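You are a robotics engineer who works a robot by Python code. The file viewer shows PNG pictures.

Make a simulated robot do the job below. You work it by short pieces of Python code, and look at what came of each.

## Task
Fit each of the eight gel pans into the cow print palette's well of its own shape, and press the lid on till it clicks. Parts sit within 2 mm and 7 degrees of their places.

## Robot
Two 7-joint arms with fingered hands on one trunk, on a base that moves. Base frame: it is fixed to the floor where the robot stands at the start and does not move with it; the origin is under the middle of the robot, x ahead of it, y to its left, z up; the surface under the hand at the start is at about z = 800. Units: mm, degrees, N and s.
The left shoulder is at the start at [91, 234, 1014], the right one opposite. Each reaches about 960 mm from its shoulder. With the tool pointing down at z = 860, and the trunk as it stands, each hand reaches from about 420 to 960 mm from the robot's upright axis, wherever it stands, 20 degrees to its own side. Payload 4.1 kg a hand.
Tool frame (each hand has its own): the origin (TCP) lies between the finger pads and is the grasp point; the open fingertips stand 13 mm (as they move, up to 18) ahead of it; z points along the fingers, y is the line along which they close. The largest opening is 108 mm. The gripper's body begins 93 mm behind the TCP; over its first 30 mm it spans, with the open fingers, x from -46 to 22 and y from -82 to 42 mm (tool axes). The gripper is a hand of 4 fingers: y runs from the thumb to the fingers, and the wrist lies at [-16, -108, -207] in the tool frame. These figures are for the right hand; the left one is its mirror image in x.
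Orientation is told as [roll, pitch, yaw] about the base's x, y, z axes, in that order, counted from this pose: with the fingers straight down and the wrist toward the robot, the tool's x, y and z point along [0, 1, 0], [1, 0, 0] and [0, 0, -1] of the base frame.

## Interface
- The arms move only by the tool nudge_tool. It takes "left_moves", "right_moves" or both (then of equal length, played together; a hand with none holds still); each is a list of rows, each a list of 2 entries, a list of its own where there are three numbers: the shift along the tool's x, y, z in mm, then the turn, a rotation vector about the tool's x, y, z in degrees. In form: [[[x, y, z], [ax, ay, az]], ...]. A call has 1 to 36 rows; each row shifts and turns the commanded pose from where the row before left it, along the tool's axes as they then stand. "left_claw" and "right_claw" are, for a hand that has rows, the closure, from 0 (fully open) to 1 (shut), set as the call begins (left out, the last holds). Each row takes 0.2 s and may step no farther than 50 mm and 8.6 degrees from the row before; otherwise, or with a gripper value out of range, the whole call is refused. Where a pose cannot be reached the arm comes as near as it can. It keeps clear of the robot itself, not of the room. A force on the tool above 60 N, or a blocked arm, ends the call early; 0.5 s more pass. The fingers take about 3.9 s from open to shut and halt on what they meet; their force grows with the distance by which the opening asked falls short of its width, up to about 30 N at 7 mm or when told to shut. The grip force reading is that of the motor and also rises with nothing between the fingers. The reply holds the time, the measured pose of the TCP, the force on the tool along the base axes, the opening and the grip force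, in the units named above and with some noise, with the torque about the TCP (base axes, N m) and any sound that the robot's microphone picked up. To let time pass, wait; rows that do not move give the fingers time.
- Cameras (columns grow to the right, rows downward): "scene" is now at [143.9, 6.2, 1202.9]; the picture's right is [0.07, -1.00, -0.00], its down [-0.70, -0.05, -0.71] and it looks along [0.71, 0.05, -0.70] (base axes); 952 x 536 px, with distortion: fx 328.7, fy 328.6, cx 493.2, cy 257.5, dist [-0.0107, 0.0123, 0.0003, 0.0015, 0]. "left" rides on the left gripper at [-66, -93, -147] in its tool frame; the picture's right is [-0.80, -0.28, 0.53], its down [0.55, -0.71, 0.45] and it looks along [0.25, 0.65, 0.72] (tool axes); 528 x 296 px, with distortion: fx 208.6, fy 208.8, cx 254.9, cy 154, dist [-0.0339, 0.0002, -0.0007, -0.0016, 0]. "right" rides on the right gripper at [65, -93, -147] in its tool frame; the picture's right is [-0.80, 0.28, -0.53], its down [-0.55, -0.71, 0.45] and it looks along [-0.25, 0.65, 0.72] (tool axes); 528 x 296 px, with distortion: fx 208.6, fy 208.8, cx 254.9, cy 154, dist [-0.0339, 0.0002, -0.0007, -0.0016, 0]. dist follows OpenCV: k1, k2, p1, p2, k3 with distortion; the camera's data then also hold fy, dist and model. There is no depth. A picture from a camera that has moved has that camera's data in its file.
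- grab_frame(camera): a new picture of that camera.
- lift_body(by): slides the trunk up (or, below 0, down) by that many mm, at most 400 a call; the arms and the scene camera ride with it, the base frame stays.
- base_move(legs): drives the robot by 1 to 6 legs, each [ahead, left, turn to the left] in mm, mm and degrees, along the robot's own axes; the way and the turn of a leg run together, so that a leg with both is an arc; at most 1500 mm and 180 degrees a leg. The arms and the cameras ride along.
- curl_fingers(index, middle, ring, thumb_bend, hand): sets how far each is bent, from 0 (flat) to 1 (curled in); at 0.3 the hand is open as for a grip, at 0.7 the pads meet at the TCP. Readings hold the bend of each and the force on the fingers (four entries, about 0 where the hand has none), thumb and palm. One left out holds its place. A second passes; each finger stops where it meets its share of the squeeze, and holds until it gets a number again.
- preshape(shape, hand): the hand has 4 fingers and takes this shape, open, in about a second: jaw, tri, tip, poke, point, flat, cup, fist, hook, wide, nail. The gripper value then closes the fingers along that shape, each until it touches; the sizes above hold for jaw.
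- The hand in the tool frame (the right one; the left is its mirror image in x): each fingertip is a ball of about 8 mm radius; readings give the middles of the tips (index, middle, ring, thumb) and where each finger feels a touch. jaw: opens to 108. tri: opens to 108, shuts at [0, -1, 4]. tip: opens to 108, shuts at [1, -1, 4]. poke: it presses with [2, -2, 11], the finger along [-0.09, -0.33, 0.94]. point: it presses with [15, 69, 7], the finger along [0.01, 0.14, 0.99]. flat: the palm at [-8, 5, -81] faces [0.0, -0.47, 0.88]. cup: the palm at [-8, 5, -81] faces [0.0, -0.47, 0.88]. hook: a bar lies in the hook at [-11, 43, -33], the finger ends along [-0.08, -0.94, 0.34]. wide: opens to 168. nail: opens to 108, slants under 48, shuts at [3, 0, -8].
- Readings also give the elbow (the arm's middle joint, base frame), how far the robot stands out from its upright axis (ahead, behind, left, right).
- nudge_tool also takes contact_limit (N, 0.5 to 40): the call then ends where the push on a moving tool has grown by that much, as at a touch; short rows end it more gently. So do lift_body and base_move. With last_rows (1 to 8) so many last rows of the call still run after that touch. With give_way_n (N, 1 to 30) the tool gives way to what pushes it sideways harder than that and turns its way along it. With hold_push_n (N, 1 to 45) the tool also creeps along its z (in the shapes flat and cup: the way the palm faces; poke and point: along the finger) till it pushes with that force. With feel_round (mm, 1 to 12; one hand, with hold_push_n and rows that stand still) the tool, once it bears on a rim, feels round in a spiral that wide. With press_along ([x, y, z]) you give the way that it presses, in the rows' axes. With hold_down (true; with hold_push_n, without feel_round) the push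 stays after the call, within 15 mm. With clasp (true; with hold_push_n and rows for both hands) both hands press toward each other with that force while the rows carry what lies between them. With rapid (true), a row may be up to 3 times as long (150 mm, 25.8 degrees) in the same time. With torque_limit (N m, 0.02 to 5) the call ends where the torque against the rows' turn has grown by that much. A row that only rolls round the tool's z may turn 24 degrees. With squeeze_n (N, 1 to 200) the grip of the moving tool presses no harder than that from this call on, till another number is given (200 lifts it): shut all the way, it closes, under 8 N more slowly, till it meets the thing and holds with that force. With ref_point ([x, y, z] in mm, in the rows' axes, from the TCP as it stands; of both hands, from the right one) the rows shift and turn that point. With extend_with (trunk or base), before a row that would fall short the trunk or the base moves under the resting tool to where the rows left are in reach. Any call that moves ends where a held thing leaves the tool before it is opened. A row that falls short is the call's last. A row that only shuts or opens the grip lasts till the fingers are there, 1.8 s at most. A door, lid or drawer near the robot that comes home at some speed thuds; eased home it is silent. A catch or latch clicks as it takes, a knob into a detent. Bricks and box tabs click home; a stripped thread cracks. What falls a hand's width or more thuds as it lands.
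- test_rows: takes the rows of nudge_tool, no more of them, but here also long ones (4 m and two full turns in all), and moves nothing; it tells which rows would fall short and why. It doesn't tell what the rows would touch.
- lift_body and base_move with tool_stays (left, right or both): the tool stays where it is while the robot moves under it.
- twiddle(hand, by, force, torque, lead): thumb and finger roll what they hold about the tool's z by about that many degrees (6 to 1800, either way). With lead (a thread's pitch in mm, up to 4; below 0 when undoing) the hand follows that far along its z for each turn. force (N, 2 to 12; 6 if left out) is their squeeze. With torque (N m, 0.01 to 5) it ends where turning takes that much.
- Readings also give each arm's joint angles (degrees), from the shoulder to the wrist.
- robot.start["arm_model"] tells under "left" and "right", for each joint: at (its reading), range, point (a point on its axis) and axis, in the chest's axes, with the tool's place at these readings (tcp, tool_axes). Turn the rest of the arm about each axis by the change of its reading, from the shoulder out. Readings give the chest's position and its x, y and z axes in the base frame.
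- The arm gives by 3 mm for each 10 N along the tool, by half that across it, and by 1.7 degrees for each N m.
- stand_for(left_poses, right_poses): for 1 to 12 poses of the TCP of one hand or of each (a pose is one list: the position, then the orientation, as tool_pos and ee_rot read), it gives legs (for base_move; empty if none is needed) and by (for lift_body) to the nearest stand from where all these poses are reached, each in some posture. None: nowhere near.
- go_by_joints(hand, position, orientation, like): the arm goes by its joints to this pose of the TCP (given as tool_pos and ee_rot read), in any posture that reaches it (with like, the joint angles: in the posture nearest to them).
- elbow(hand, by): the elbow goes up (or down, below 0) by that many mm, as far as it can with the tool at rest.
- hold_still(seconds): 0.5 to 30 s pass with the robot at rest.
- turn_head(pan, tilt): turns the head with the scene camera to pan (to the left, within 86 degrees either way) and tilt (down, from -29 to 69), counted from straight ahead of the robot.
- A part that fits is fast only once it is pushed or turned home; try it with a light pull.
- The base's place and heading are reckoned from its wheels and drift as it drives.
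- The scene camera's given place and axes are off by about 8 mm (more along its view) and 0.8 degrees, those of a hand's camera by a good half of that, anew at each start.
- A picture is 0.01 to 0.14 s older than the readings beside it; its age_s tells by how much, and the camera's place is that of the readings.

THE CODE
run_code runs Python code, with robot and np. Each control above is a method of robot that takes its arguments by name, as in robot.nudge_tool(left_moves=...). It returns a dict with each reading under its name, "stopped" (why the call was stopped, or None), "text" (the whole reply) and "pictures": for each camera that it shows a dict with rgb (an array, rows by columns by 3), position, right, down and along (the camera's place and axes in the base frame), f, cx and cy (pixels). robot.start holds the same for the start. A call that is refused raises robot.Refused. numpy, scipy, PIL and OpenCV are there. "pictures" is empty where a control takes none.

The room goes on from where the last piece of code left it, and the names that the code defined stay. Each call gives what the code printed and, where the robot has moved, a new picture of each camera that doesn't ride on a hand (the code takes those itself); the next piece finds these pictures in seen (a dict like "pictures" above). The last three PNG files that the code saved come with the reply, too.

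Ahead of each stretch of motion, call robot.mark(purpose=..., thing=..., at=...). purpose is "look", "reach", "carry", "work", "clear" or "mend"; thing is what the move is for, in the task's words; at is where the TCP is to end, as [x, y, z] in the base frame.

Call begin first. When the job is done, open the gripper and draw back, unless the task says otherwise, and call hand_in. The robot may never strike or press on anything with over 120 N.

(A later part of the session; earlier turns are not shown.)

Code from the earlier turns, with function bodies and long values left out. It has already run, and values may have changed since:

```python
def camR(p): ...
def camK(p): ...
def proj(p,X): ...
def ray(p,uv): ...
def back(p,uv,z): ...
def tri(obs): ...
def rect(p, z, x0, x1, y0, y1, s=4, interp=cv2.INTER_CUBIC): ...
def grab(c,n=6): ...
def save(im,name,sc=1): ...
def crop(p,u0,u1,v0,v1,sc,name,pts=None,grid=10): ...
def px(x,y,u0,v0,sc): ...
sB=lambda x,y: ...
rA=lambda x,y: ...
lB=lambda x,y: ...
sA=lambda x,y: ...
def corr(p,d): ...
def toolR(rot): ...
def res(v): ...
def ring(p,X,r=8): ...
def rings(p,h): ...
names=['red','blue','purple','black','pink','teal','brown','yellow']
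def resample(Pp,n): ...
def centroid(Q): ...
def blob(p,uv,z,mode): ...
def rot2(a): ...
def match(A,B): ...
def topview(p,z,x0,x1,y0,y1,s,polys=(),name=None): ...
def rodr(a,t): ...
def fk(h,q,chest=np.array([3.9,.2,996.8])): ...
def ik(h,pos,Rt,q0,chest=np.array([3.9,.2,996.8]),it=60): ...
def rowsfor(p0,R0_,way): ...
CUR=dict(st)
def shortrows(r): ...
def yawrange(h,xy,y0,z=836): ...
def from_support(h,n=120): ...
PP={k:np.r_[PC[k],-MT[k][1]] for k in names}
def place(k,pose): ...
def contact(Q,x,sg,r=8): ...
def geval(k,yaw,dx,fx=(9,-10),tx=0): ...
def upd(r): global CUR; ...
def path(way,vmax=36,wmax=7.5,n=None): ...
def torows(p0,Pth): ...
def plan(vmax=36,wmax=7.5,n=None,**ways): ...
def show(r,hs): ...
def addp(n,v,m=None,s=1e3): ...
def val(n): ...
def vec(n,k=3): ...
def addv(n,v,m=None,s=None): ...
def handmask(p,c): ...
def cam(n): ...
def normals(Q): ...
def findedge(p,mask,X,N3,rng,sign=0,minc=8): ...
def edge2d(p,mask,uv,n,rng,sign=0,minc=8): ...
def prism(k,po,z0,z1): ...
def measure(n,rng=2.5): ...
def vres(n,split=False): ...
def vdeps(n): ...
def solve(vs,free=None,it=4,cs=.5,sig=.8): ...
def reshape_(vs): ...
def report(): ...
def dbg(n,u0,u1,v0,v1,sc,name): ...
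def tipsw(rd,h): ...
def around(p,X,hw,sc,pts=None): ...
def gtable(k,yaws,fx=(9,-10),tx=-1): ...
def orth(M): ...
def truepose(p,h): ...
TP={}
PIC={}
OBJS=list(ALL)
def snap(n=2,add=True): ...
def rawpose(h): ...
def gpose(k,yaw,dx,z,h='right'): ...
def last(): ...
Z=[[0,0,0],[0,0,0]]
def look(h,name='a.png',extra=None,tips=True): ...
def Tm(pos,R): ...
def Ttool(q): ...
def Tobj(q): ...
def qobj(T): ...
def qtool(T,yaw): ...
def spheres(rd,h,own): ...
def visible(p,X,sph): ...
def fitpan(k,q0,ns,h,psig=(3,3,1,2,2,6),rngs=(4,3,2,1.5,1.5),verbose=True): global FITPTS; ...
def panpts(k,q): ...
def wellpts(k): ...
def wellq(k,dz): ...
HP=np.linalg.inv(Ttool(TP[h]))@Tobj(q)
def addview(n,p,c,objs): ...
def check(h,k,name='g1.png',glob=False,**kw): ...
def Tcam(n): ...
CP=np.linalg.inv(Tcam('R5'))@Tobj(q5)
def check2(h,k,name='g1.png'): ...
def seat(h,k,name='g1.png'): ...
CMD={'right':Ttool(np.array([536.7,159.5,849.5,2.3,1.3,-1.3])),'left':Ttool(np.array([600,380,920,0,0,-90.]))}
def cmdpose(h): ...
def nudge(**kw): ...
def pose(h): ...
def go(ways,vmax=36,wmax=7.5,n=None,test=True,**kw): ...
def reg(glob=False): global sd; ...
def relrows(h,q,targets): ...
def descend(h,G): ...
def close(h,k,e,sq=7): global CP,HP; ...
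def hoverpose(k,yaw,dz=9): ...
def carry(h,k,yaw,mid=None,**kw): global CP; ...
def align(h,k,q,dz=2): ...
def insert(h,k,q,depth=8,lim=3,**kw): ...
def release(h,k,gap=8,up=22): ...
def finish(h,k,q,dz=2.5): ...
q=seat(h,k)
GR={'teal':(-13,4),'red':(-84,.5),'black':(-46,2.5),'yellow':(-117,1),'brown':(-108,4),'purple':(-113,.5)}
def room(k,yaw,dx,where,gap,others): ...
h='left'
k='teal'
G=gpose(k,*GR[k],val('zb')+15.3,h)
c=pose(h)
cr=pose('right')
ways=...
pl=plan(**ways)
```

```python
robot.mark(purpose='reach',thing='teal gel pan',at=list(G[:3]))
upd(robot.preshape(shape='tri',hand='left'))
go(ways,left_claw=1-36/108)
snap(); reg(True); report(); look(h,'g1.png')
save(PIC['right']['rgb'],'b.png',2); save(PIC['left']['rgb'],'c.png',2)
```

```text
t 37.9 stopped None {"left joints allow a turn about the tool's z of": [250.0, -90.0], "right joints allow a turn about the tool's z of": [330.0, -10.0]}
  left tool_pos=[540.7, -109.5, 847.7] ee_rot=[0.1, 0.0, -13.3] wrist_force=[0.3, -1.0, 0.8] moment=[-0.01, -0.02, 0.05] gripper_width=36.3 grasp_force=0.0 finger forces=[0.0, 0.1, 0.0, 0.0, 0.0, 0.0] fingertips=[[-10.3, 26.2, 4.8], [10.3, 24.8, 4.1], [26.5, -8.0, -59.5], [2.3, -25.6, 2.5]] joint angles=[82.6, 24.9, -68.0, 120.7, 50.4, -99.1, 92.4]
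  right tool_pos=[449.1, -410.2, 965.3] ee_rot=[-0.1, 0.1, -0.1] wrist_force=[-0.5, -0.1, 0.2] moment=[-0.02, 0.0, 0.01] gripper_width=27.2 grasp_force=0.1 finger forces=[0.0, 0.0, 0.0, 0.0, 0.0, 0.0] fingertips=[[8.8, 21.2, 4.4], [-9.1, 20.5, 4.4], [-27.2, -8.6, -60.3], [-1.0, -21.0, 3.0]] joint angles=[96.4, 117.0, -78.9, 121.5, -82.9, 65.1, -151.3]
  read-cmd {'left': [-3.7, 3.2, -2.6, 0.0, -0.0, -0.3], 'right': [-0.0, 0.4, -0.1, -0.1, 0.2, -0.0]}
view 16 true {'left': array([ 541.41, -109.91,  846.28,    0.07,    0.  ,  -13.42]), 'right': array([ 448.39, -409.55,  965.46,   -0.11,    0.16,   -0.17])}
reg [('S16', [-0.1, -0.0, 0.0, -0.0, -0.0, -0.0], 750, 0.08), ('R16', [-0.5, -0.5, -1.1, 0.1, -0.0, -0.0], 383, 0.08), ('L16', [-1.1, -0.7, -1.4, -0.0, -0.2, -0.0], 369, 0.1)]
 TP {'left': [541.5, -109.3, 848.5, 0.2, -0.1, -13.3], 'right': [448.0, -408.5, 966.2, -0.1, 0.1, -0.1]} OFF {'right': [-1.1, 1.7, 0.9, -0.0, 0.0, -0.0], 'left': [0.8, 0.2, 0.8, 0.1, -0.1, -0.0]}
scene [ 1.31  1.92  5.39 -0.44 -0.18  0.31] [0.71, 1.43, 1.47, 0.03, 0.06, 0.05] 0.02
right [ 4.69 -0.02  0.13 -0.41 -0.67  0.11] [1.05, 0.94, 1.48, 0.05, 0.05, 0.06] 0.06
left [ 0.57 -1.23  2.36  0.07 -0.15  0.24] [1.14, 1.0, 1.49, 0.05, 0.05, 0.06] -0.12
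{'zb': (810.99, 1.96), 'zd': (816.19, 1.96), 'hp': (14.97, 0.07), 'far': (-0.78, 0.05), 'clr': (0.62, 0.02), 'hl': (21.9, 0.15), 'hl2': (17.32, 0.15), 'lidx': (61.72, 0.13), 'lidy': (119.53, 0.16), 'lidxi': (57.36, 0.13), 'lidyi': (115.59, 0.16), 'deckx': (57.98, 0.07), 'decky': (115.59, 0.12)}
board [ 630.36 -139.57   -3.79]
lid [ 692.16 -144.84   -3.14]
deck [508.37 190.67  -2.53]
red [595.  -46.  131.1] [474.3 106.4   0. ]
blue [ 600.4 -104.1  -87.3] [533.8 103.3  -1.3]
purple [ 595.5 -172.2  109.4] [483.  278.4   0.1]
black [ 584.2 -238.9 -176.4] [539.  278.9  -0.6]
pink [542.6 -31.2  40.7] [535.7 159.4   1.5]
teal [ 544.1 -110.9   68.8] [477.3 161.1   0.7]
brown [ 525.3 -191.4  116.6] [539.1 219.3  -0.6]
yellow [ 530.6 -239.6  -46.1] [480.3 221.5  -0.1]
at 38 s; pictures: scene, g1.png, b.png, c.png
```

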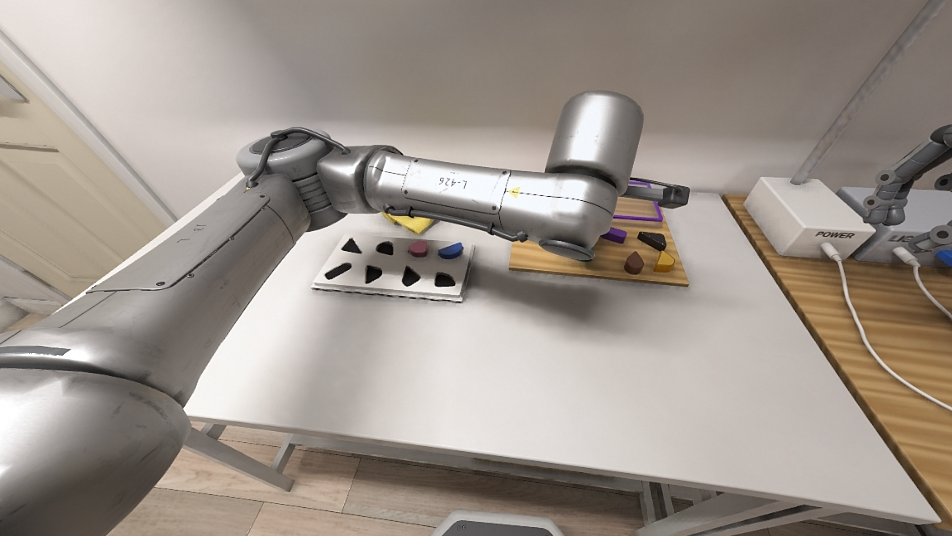

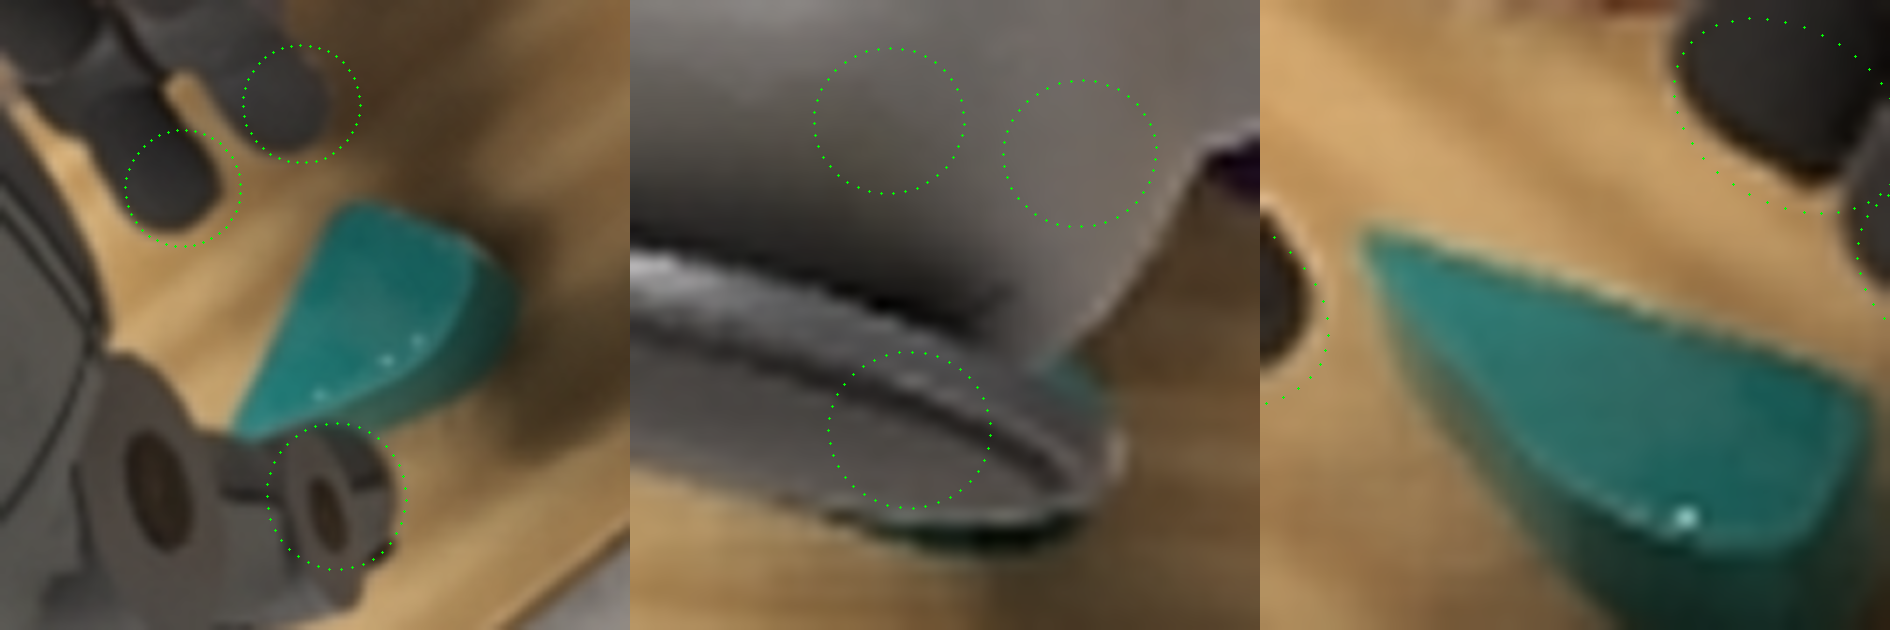

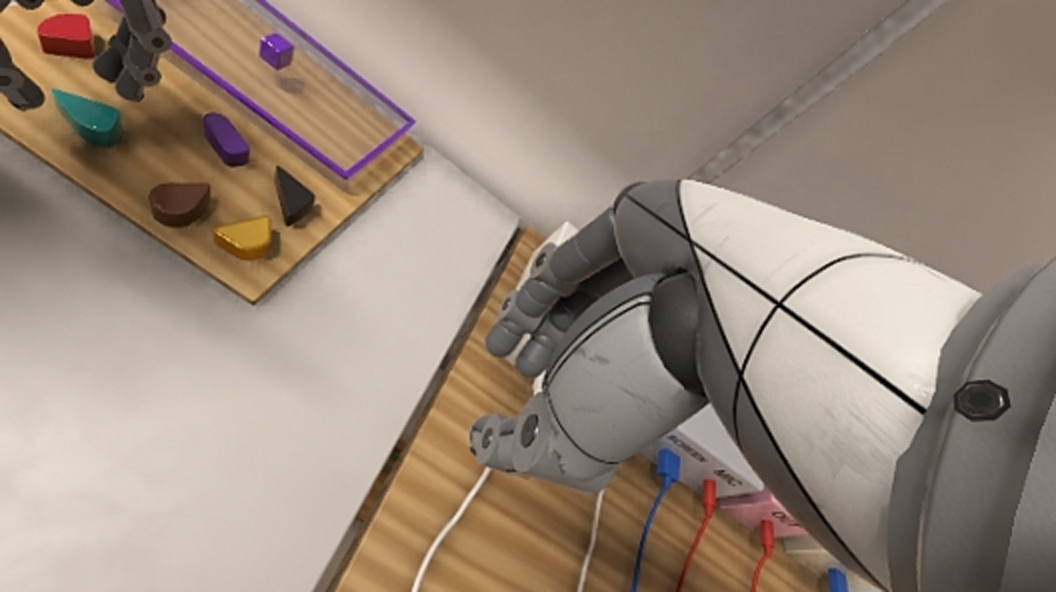

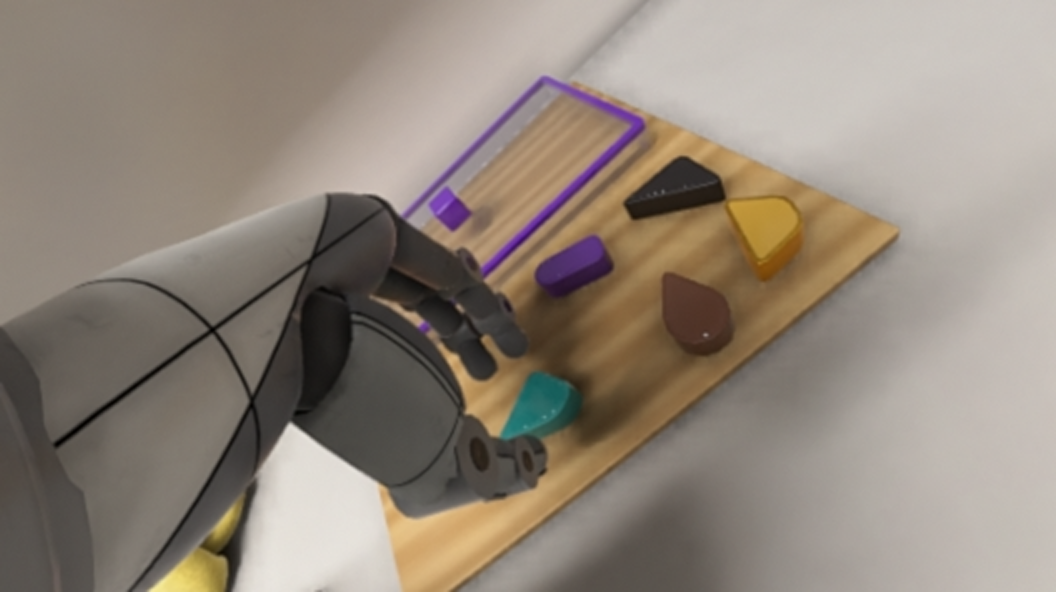

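```python
def cmdcheck(h):
    t=robot.test_rows(**{h+'_moves':[Z]}); tp=np.array(t[h+' fingertips at the last pose, as now bent (base frame)'])
    x=(tp-np.array(CUR[h+'_fingertips'])@CMD[h][:3,:3].T).mean(0); print('test_rows origin',x.round(1),'cmd',CMD[h][:3,3].round(1),'read',CUR[h+'_tool_pos']); return x
x=cmdcheck('left'); cmdcheck('right')
CMD['left'][:3,3]=(x+CMD['left'][:3,3])/2
G=gpose(k,-13,4.3,val('zb')+15.5,h); print(G)
e,r=descend(h,G)
if np.abs(e[:3]).max()<2.5 and not r['stopped']: q=close(h,k,e)
else: look(h,'g1.png')
```

```text
test_rows origin [ 540.9 -111.3  848.7] cmd [ 544.4 -112.7  850.3] read [540.7, -109.5, 847.7]
test_rows origin [ 448.  -410.1  965.1] cmd [ 449.1 -410.6  965.4] read [449.1, -410.2, 965.3]
[ 543.89659875 -115.24788356  826.49035455    0.            0.          -13.        ]
t 39.3 stopped None {"left joints allow a turn about the tool's z of": [250.0, -90.0]}
  left tool_pos=[540.3, -112.4, 823.9] ee_rot=[0.2, 0.1, -12.9] wrist_force=[0.4, -0.4, 0.2] moment=[0.01, -0.01, 0.03] gripper_width=36.3 grasp_force=0.1 finger forces=[0.0, 0.0, 0.0, 0.1, 0.1, 0.0] fingertips=[[-10.3, 26.2, 4.8], [10.3, 24.8, 4.1], [26.5, -8.0, -59.5], [2.3, -25.6, 2.5]] joint angles=[80.8, 23.8, -70.2, 120.0, 47.7, -98.4, 93.2]
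  read-cmd {'left': [-2.8, 3.0, -1.8, 0.3, 0.0, 0.1]}
view 17 true {'left': array([ 540.47, -114.  ,  824.03,    0.17,    0.05,  -13.03]), 'right': array([ 448.43, -409.5 ,  965.26,   -0.1 ,    0.16,   -0.15])}
reg [('S17', [-0.1, -0.0, -0.0, -0.0, -0.0, -0.0], 642, 0.09), ('R17', [-0.7, -0.9, -1.0, 0.1, -0.0, -0.0], 357, 0.08), ('L17', [-2.6, -0.5, -0.4, -0.1, -0.2, -0.1], 341, 0.09)]
 TP {'left': [541.7, -112.0, 826.2, 0.3, -0.0, -12.8], 'right': [448.4, -408.0, 966.1, -0.1, 0.1, -0.1]} OFF {'right': [-0.8, 2.1, 1.1, 0.0, 0.0, 0.0], 'left': [1.4, 0.4, 2.3, 0.1, -0.1, 0.1]}
grasp err [ 2.2  -3.24  0.33 -0.26  0.01 -0.15]
at 39 s; pictures: scene, g1.png
```

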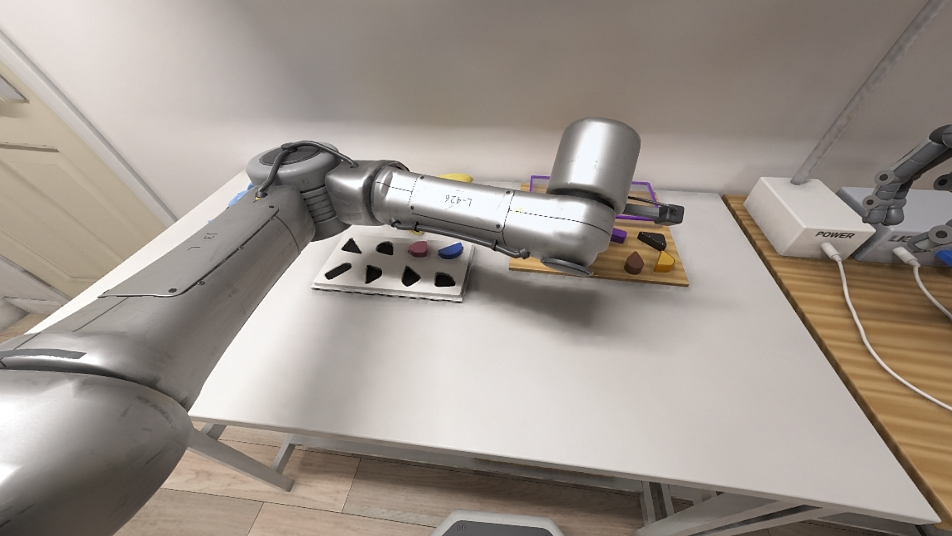

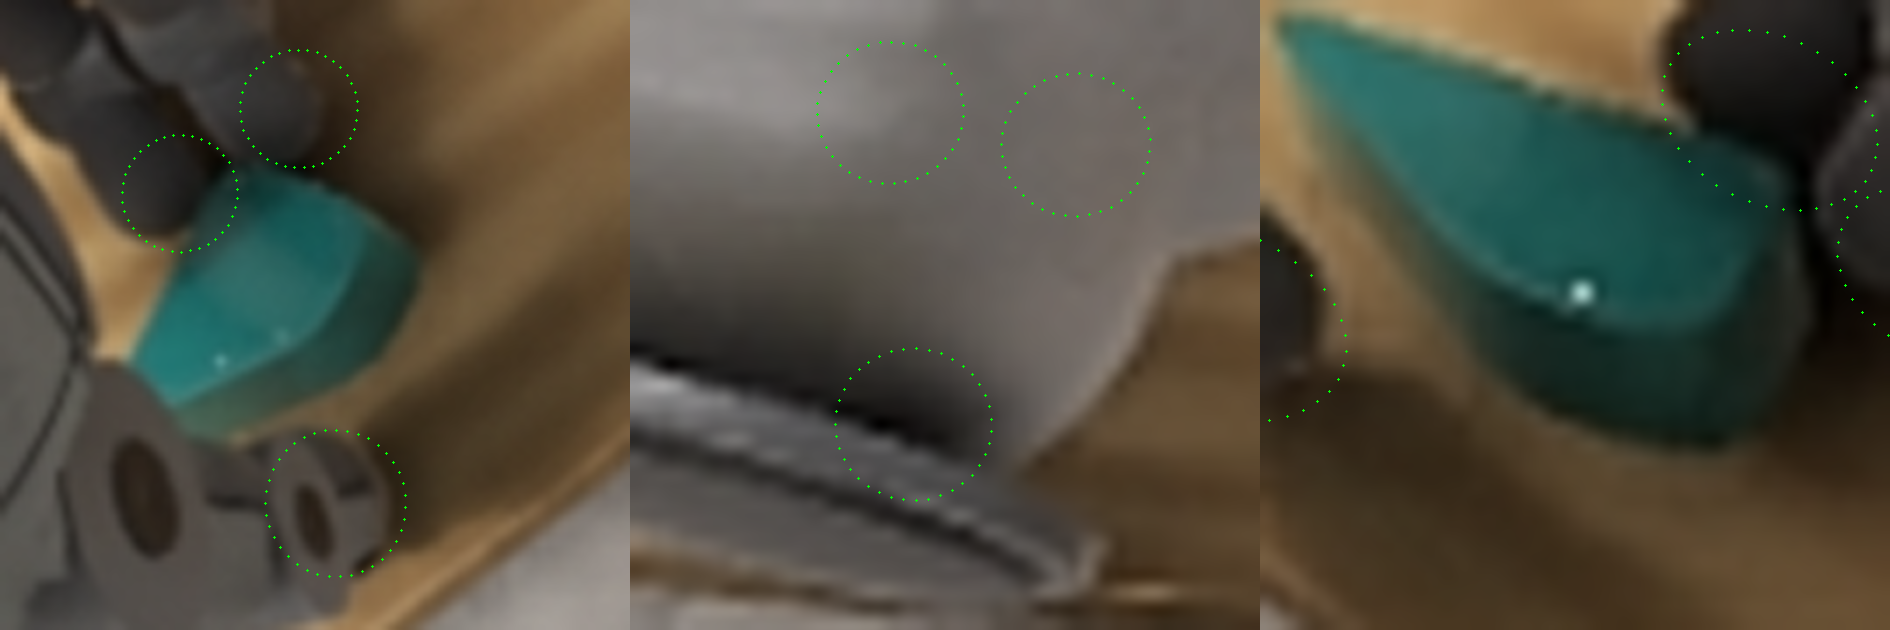

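```python
_reg=reg
def reg(glob=False):
    _reg(glob)
    for hh in['left','right']: PIC['scene']['read'][hh+'_tool_pos']=TP[hh][:3]; PIC['scene']['read'][hh+'_ee_rot']=TP[hh][3:]
def sync(h,a=1.): CMD[h][:3,3]+=a*(rawpose(h)[:3]-CMD[h][:3,3])
def close(h,k,e,sq=7):
    R=toolR(TP[h][3:]); d=R.T@e[:3]; d=np.where(np.abs(d)>.6,d*.9,0)
    r=nudge(**{h+'_moves':[[list(map(float,d)),[0,0,0]]]+[Z]*7,h+'_claw':1},squeeze_n=sq)
    OBJS.remove('P'+k); snap(); reg(); sync(h)
    global HP,CP
    q=fitpan(k,np.r_[vec('P'+k)[:2],val('zb'),0,0,vec('P'+k)[2]],last(),h,psig=(2,2,.5,1.2,1.2,5)); print('moved by',(q-np.r_[vec('P'+k)[:2],val('zb'),0,0,vec('P'+k)[2]]).round(2))
    HP=np.linalg.inv(Ttool(TP[h]))@Tobj(q); look(h,'g1.png',[(panpts(k,q),(255,255,0))],True); return q
q=close(h,k,e)
```

```text
t 41.3 stopped None {'left_mean force': [0.03, 0.14, 0.21], 'left_touch': [[-5.6, 12.5, 4.6], [6.1, 11.3, 4.2], None, [-0.5, -12.9, 3.3]], 'right_mean force': [0.13, 0.15, 0.07], "left joints allow a turn about the tool's z of": [250.0, -90.0]}
  left tool_pos=[542.1, -117.2, 823.7] ee_rot=[0.2, 0.1, -12.9] wrist_force=[0.0, 0.3, 0.2] moment=[0.03, 0.01, 0.0] gripper_width=18.5 grasp_force=6.1 finger forces=[2.8, 2.3, 0.0, 0.0, 5.0, 0.0] fingertips=[[-8.1, 16.6, 5.2], [9.6, 15.6, 4.2], [26.2, -7.6, -66.4], [0.9, -18.8, 3.9]] joint angles=[81.0, 23.5, -70.2, 119.1, 47.6, -98.1, 92.9]
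  read-cmd {'left': [-2.9, 1.2, -2.0, 0.3, 0.0, 0.1]}
view 18 true {'left': array([ 543.85, -117.11,  823.17,    0.11,    0.1 ,  -12.96]), 'right': array([ 448.43, -409.51,  965.26,   -0.1 ,    0.16,   -0.15])}
reg [('S18', [-0.1, -0.0, -0.1, -0.0, -0.0, -0.0], 630, 0.08), ('R18', [-0.8, -0.8, -0.9, 0.1, -0.0, 0.0], 300, 0.08), ('L18', [-2.0, -0.6, -1.6, -0.1, -0.1, 0.0], 321, 0.12)]
 TP {'left': [544.1, -115.8, 825.8, 0.2, 0.1, -12.9], 'right': [448.4, -408.0, 965.9, -0.1, 0.1, -0.1]} OFF {'right': [-0.7, 2.2, 0.9, 0.0, 0.0, -0.0], 'left': [2.0, 1.4, 2.1, 0.0, -0.0, 0.0]}
fit teal [ 543.42 -110.52  810.87    0.21    0.19   71.04] sd [0.29 0.23 0.32 0.89 1.05 1.03] [(37, 0.66), (70, 0.07), (54, 0.22)]
moved by [-0.68  0.36 -0.12  0.21  0.19  2.23]
at 41 s; pictures: scene, g1.png
```

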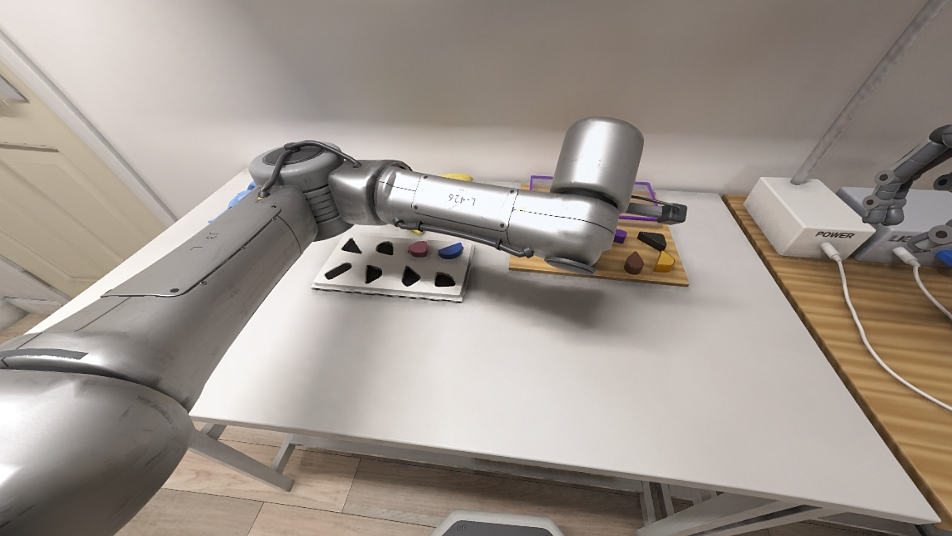

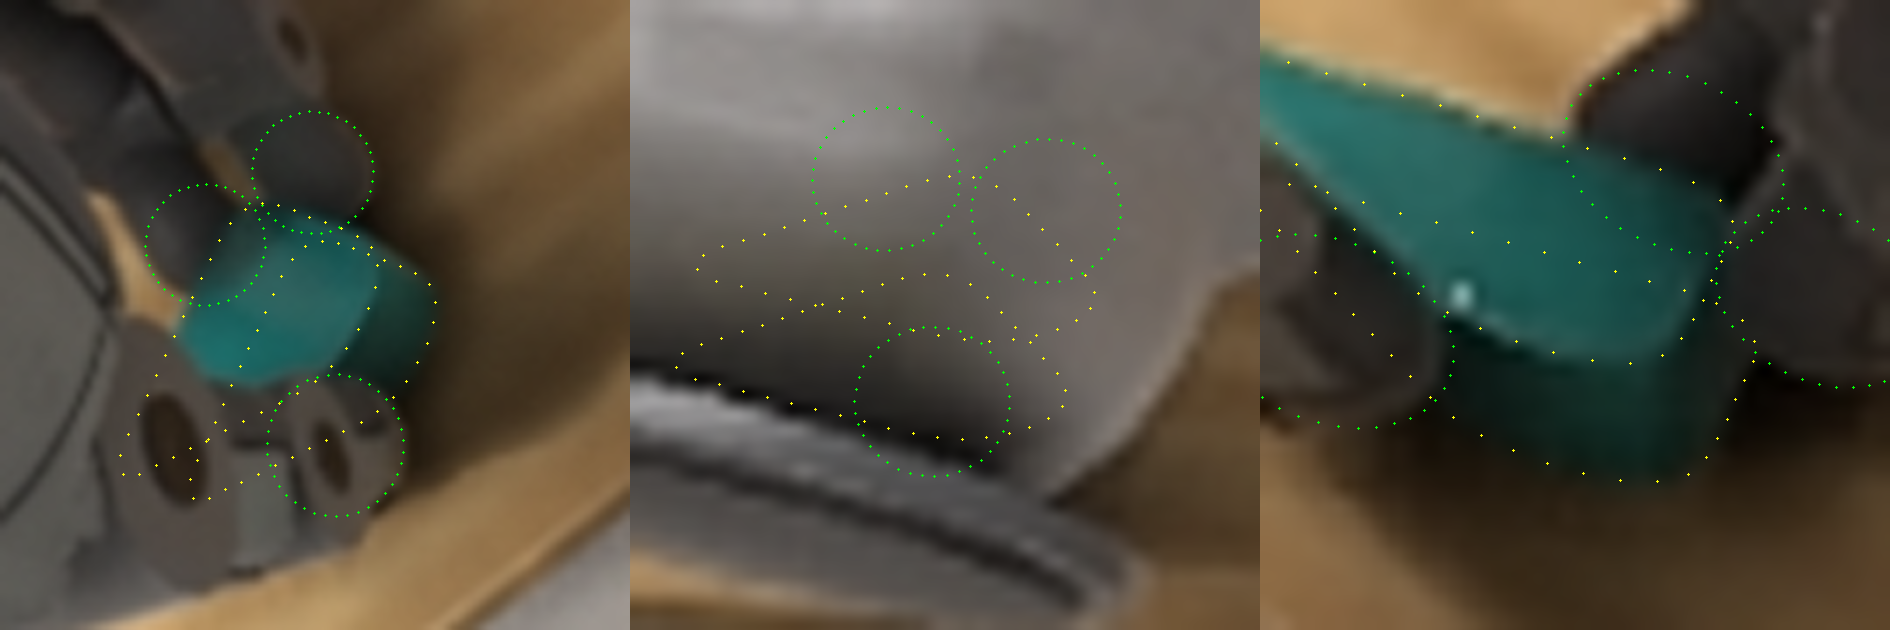

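```python
_spheres=spheres
def spheres(rd,h,own):
    C,r=_spheres(rd,h,own)
    if not own:
        sx=1 if h=='right' else -1; w=np.array(rd[h+'_tool_pos'])+toolR(rd[h+'_ee_rot'])@[-16*sx,-108,-207]
        _,_,pts,ax=fk(h,rd[h+'_joint angles'],rd['chest position'])
        A=np.vstack([np.linspace(w,rd[h+'_elbow'],16),np.linspace(w-45*ax[5],w+45*ax[5],5)]); C=np.vstack([C,A]); r=np.r_[r,np.full(len(A),50)]
    return C,r
q=fitpan(k,np.r_[vec('P'+k)[:2],val('zb'),0,0,vec('P'+k)[2]],last(),h,psig=(2,2,.5,1.2,1.2,5)); HP=np.linalg.inv(Ttool(TP[h]))@Tobj(q)
q=carry(h,k,-81)
```

```text
fit teal [ 543.43 -110.56  811.      0.32    0.16   70.25] sd [0.29 0.23 0.33 0.89 1.07 1.05] [(72, 0.07), (54, 0.17)]
hover [472.8 158.7 840.1  -0.   -0.2 -82.5]
t 45.1 stopped None {'left_touch': [[-4.7, 11.4, 3.4], [5.9, 12.6, 4.4], None, [-0.1, -11.5, 2.5]], "left joints allow a turn about the tool's z of": [190.0, -20.0]}
  left tool_pos=[474.2, 158.8, 838.4] ee_rot=[-0.1, 0.1, -82.6] wrist_force=[0.9, -0.1, 0.4] moment=[-0.03, -0.01, -0.05] gripper_width=20.0 grasp_force=5.2 finger forces=[2.4, 2.7, 0.0, 0.0, 4.3, 0.0] fingertips=[[-11.2, 15.7, 4.0], [9.6, 15.6, 4.2], [27.0, -4.9, -68.6], [0.9, -18.8, 3.9]] joint angles=[59.0, 73.9, -44.7, 136.5, 101.8, -61.4, -8.8]
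  read-cmd {'left': [3.4, 1.5, 0.6, -0.0, 0.3, -0.1]}
view 19 true {'left': array([475.23, 158.88, 837.41,  -0.02,   0.16, -82.53]), 'right': array([ 449.83, -406.83,  964.91,    0.06,    0.2 ,   -0.05])}
reg [('S19', [-0.0, 0.0, -0.1, 0.0, -0.0, -0.0], 745, 0.08), ('R19', [0.8, 0.6, -1.2, 0.0, 0.1, 0.0], 345, 0.1), ('L19', [-0.9, -0.4, -0.4, 0.1, -0.0, 0.0], 314, 0.11)]
 TP {'left': [475.6, 158.4, 838.4, -0.0, 0.1, -82.6], 'right': [449.0, -407.6, 966.1, 0.0, 0.1, -0.1]} OFF {'right': [0.7, 1.3, 0.2, 0.0, 0.0, 0.0], 'left': [1.4, -0.4, 0.0, 0.1, -0.0, 0.0]}
fit teal [479.92 160.58 824.72   0.08  -0.17   0.41] sd [0.23 0.25 0.22 1.35 1.08 0.72] [(101, 0.05), (60, 0.18)]
pan - well [ 2.63 -0.29  8.79  0.08 -0.17 -0.26]
pred [ 2.91 -0.04  7.63  0.23  0.   -0.14]
at 45 s; pictures: scene, g1.png
```

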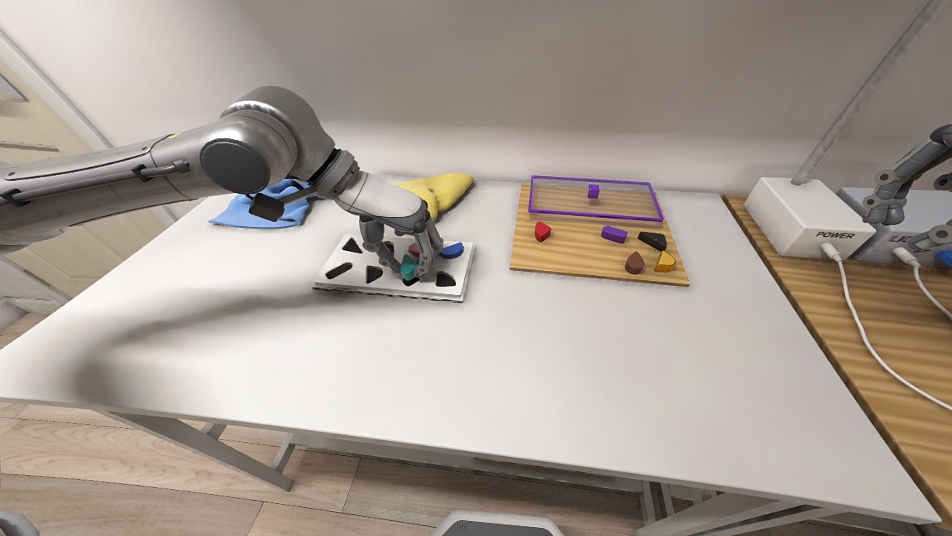

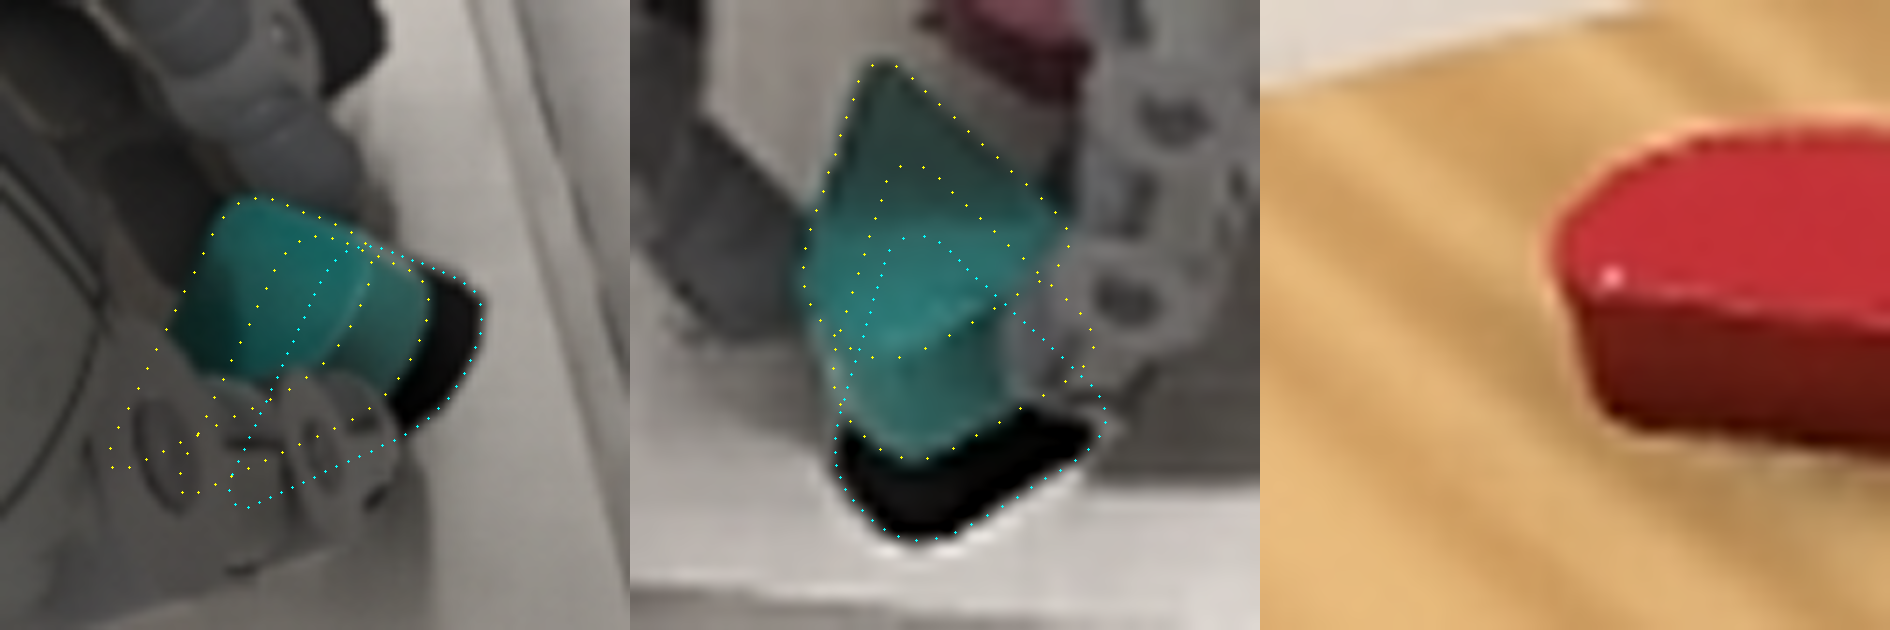

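```python
sync(h,.8); q=finish(h,k,q,3)
```

```text
t 46.2 stopped None {'left_touch': [[-4.3, 12.7, 3.2], [5.8, 13.1, 4.0], None, [0.1, -11.8, 2.6]], "left joints allow a turn about the tool's z of": [190.0, -20.0]}
  left tool_pos=[473.0, 158.1, 833.9] ee_rot=[0.0, 0.1, -82.6] wrist_force=[-0.5, -0.2, -0.2] moment=[0.0, 0.0, 0.0] gripper_width=20.9 grasp_force=5.1 finger forces=[2.3, 2.7, 0.0, 0.1, 4.1, 0.0] fingertips=[[-11.2, 15.7, 4.0], [9.6, 15.6, 4.2], [27.0, -4.9, -68.6], [0.9, -18.8, 3.9]] joint angles=[58.5, 74.0, -44.9, 137.0, 101.0, -61.0, -8.5]
  read-cmd {'left': [1.4, -1.0, 1.3, 0.2, 0.0, -0.3]}
view 20 true {'left': array([473.15, 156.57, 834.19,  -0.1 ,   0.12, -82.58]), 'right': array([ 449.83, -406.83,  964.91,    0.06,    0.2 ,   -0.06])}
reg [('S20', [-0.0, 0.1, -0.2, 0.0, -0.0, -0.0], 741, 0.08), ('R20', [0.8, 0.8, -1.4, 0.0, 0.1, 0.0], 344, 0.09), ('L20', [0.4, 1.0, -0.9, 0.0, -0.0, -0.0], 316, 0.09)]
 TP {'left': [473.0, 157.8, 834.3, -0.1, 0.1, -82.6], 'right': [448.8, -407.6, 966.1, 0.1, 0.1, -0.1]} OFF {'right': [0.5, 1.3, 0.1, 0.1, 0.0, 0.0], 'left': [0.0, -0.3, 0.4, -0.1, -0.0, 0.0]}
pan - well [-0.01 -0.84  4.68  0.05 -0.09 -0.25]
t 48.3 stopped stopped in row 8 (left hand): the force on the tool changed by as much as was asked; the commanded pose now lies on the row's line, as far along as the tool got {'left_touch': [[-5.0, 12.7, 4.9], [7.1, 12.5, 4.2], None, [0.1, -11.8, 2.3]], "left joints allow a turn about the tool's z of": [190.0, -20.0], 'stopped in row 8 (left hand)': "the force on the tool changed by as much as was asked; the commanded pose now lies on the row's line, as far along as the tool got"}
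  left tool_pos=[472.5, 158.5, 829.1] ee_rot=[-0.2, 0.0, -82.1] wrist_force=[0.7, 0.8, 1.0] moment=[-0.02, -0.02, 0.05] gripper_width=19.1 grasp_force=5.6 finger forces=[2.5, 3.5, 0.0, 0.0, 4.8, 0.1] fingertips=[[-10.0, 15.4, 4.7], [9.6, 15.6, 4.2], [27.3, -5.6, -69.8], [0.9, -18.8, 3.9]] joint angles=[57.8, 73.9, -45.4, 137.4, 99.8, -60.5, -7.8]
  read-cmd {'left': [0.9, -1.2, 0.0, 0.0, -0.1, 0.0]}
view 21 true {'left': array([471.73, 156.56, 828.2 ,  -0.15,   0.14, -82.1 ]), 'right': array([ 449.82, -406.73,  964.9 ,    0.06,    0.2 ,   -0.05])}
reg [('S21', [-0.0, 0.0, 0.0, 0.0, -0.0, -0.0], 725, 0.07), ('R21', [0.7, 0.6, -1.2, 0.1, 0.1, 0.0], 345, 0.1), ('L21', [-0.5, 0.7, -0.7, -0.0, -0.0, 0.0], 317, 0.1)]
 TP {'left': [472.3, 157.5, 828.7, -0.1, 0.1, -82.1], 'right': [449.0, -407.4, 966.0, 0.0, 0.1, -0.1]} OFF {'right': [0.7, 1.4, 0.1, 0.0, 0.0, 0.0], 'left': [-0.2, -1.0, -0.4, 0.1, 0.1, 0.0]}
pan - well [-0.73 -1.15 -0.92  0.12 -0.05  0.25]
at 48 s; pictures: scene, g1.png
```

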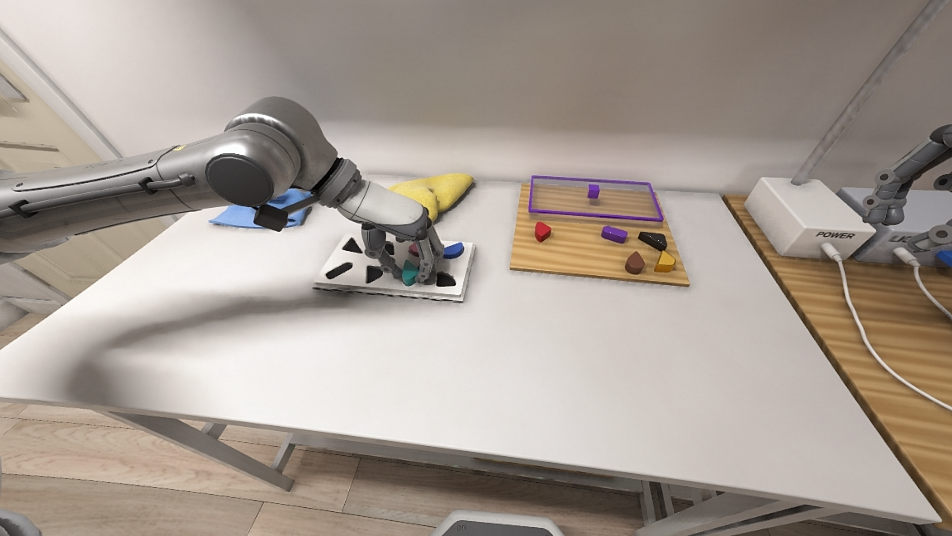

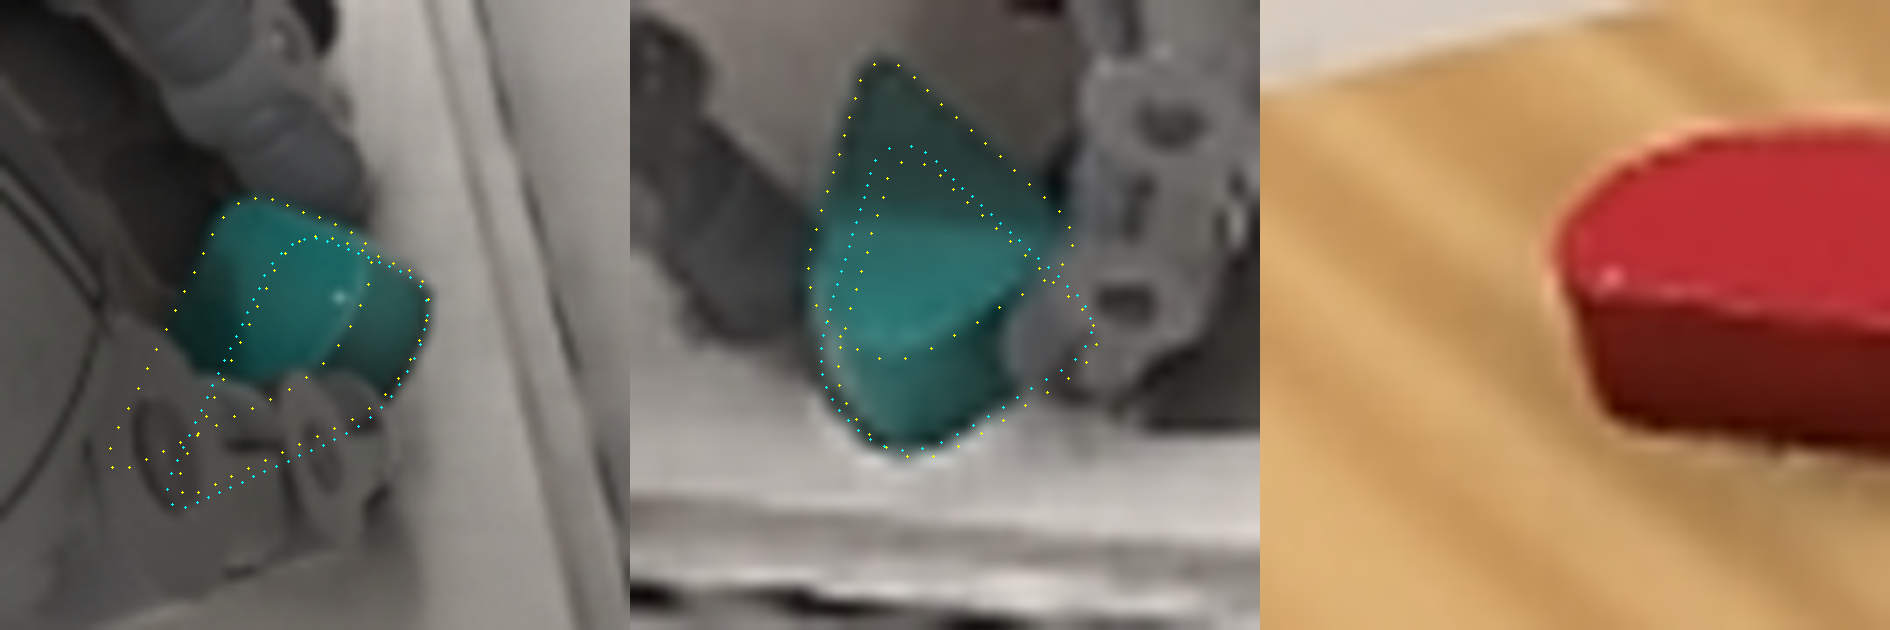

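```python
def shift(h,d,**kw):
    R=toolR(TP[h][3:]); return nudge(**{h+'_moves':[[list(map(float,R.T@np.array(d,float))),[0,0,0]]]},**kw)
shift(h,[.6,.9,-.5])
release(h,k); q=seat(h,k)
```

```text
t 49.0 stopped None {'left_touch': [[-4.2, 11.3, 4.6], [5.7, 11.8, 3.9], None, [0.6, -12.2, 2.8]], "left joints allow a turn about the tool's z of": [190.0, -20.0]}
  left tool_pos=[472.6, 158.9, 828.9] ee_rot=[-0.2, 0.0, -82.1] wrist_force=[1.3, -0.5, 2.0] moment=[-0.03, 0.03, 0.03] gripper_width=17.8 grasp_force=4.7 finger forces=[2.5, 3.5, 0.1, 0.1, 4.8, 0.1] fingertips=[[-10.0, 15.4, 4.7], [9.6, 15.6, 4.2], [27.3, -5.6, -69.8], [0.9, -18.8, 3.9]] joint angles=[57.7, 73.9, -45.3, 137.4, 99.8, -60.5, -7.9]
  read-cmd {'left': [0.4, -1.7, 0.3, 0.0, -0.1, 0.0]}
t 51.6 stopped None {"left joints allow a turn about the tool's z of": [190.0, -20.0]}
  left tool_pos=[472.3, 157.6, 849.4] ee_rot=[-0.1, 0.0, -82.1] wrist_force=[0.1, 0.2, 0.7] moment=[-0.05, 0.02, 0.01] gripper_width=27.5 grasp_force=0.1 finger forces=[0.1, 0.0, 0.0, 0.0, 0.1, 0.0] fingertips=[[-9.5, 21.8, 4.5], [9.6, 22.2, 4.1], [27.6, -8.3, -60.3], [0.6, -22.8, 3.1]] joint angles=[59.8, 74.5, -43.7, 137.0, 102.9, -61.9, -7.5]
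  read-cmd {'left': [0.1, -3.1, -1.2, 0.1, -0.1, 0.0]}
view 22 true {'left': array([471.95, 157.69, 849.15,  -0.04,   0.12, -82.07]), 'right': array([ 449.83, -406.84,  964.92,    0.06,    0.19,   -0.06])}
reg [('S22', [0.0, 0.1, -0.1, 0.0, -0.0, -0.0], 759, 0.08), ('R22', [0.9, 0.7, -1.4, 0.0, 0.1, 0.0], 343, 0.09), ('L22', [-0.3, 0.7, -0.0, 0.0, -0.0, 0.0], 310, 0.1)]
 TP {'left': [472.5, 158.1, 849.1, -0.0, 0.1, -82.1], 'right': [448.8, -407.7, 966.2, 0.0, 0.1, -0.1]} OFF {'right': [0.5, 1.2, 0.3, 0.0, 0.0, 0.0], 'left': [0.2, 0.5, -0.3, 0.1, 0.1, -0.0]}
fit teal [476.44 160.43 813.16  -4.95   4.6    1.63] sd [0.41 0.43 0.34 2.3  2.05 0.95] [(70, 0.07), (32, 0.3)]
seated - well [-0.85 -0.44 -2.78 -4.95  4.6   0.95]
at 52 s; pictures: scene, g1.png
```

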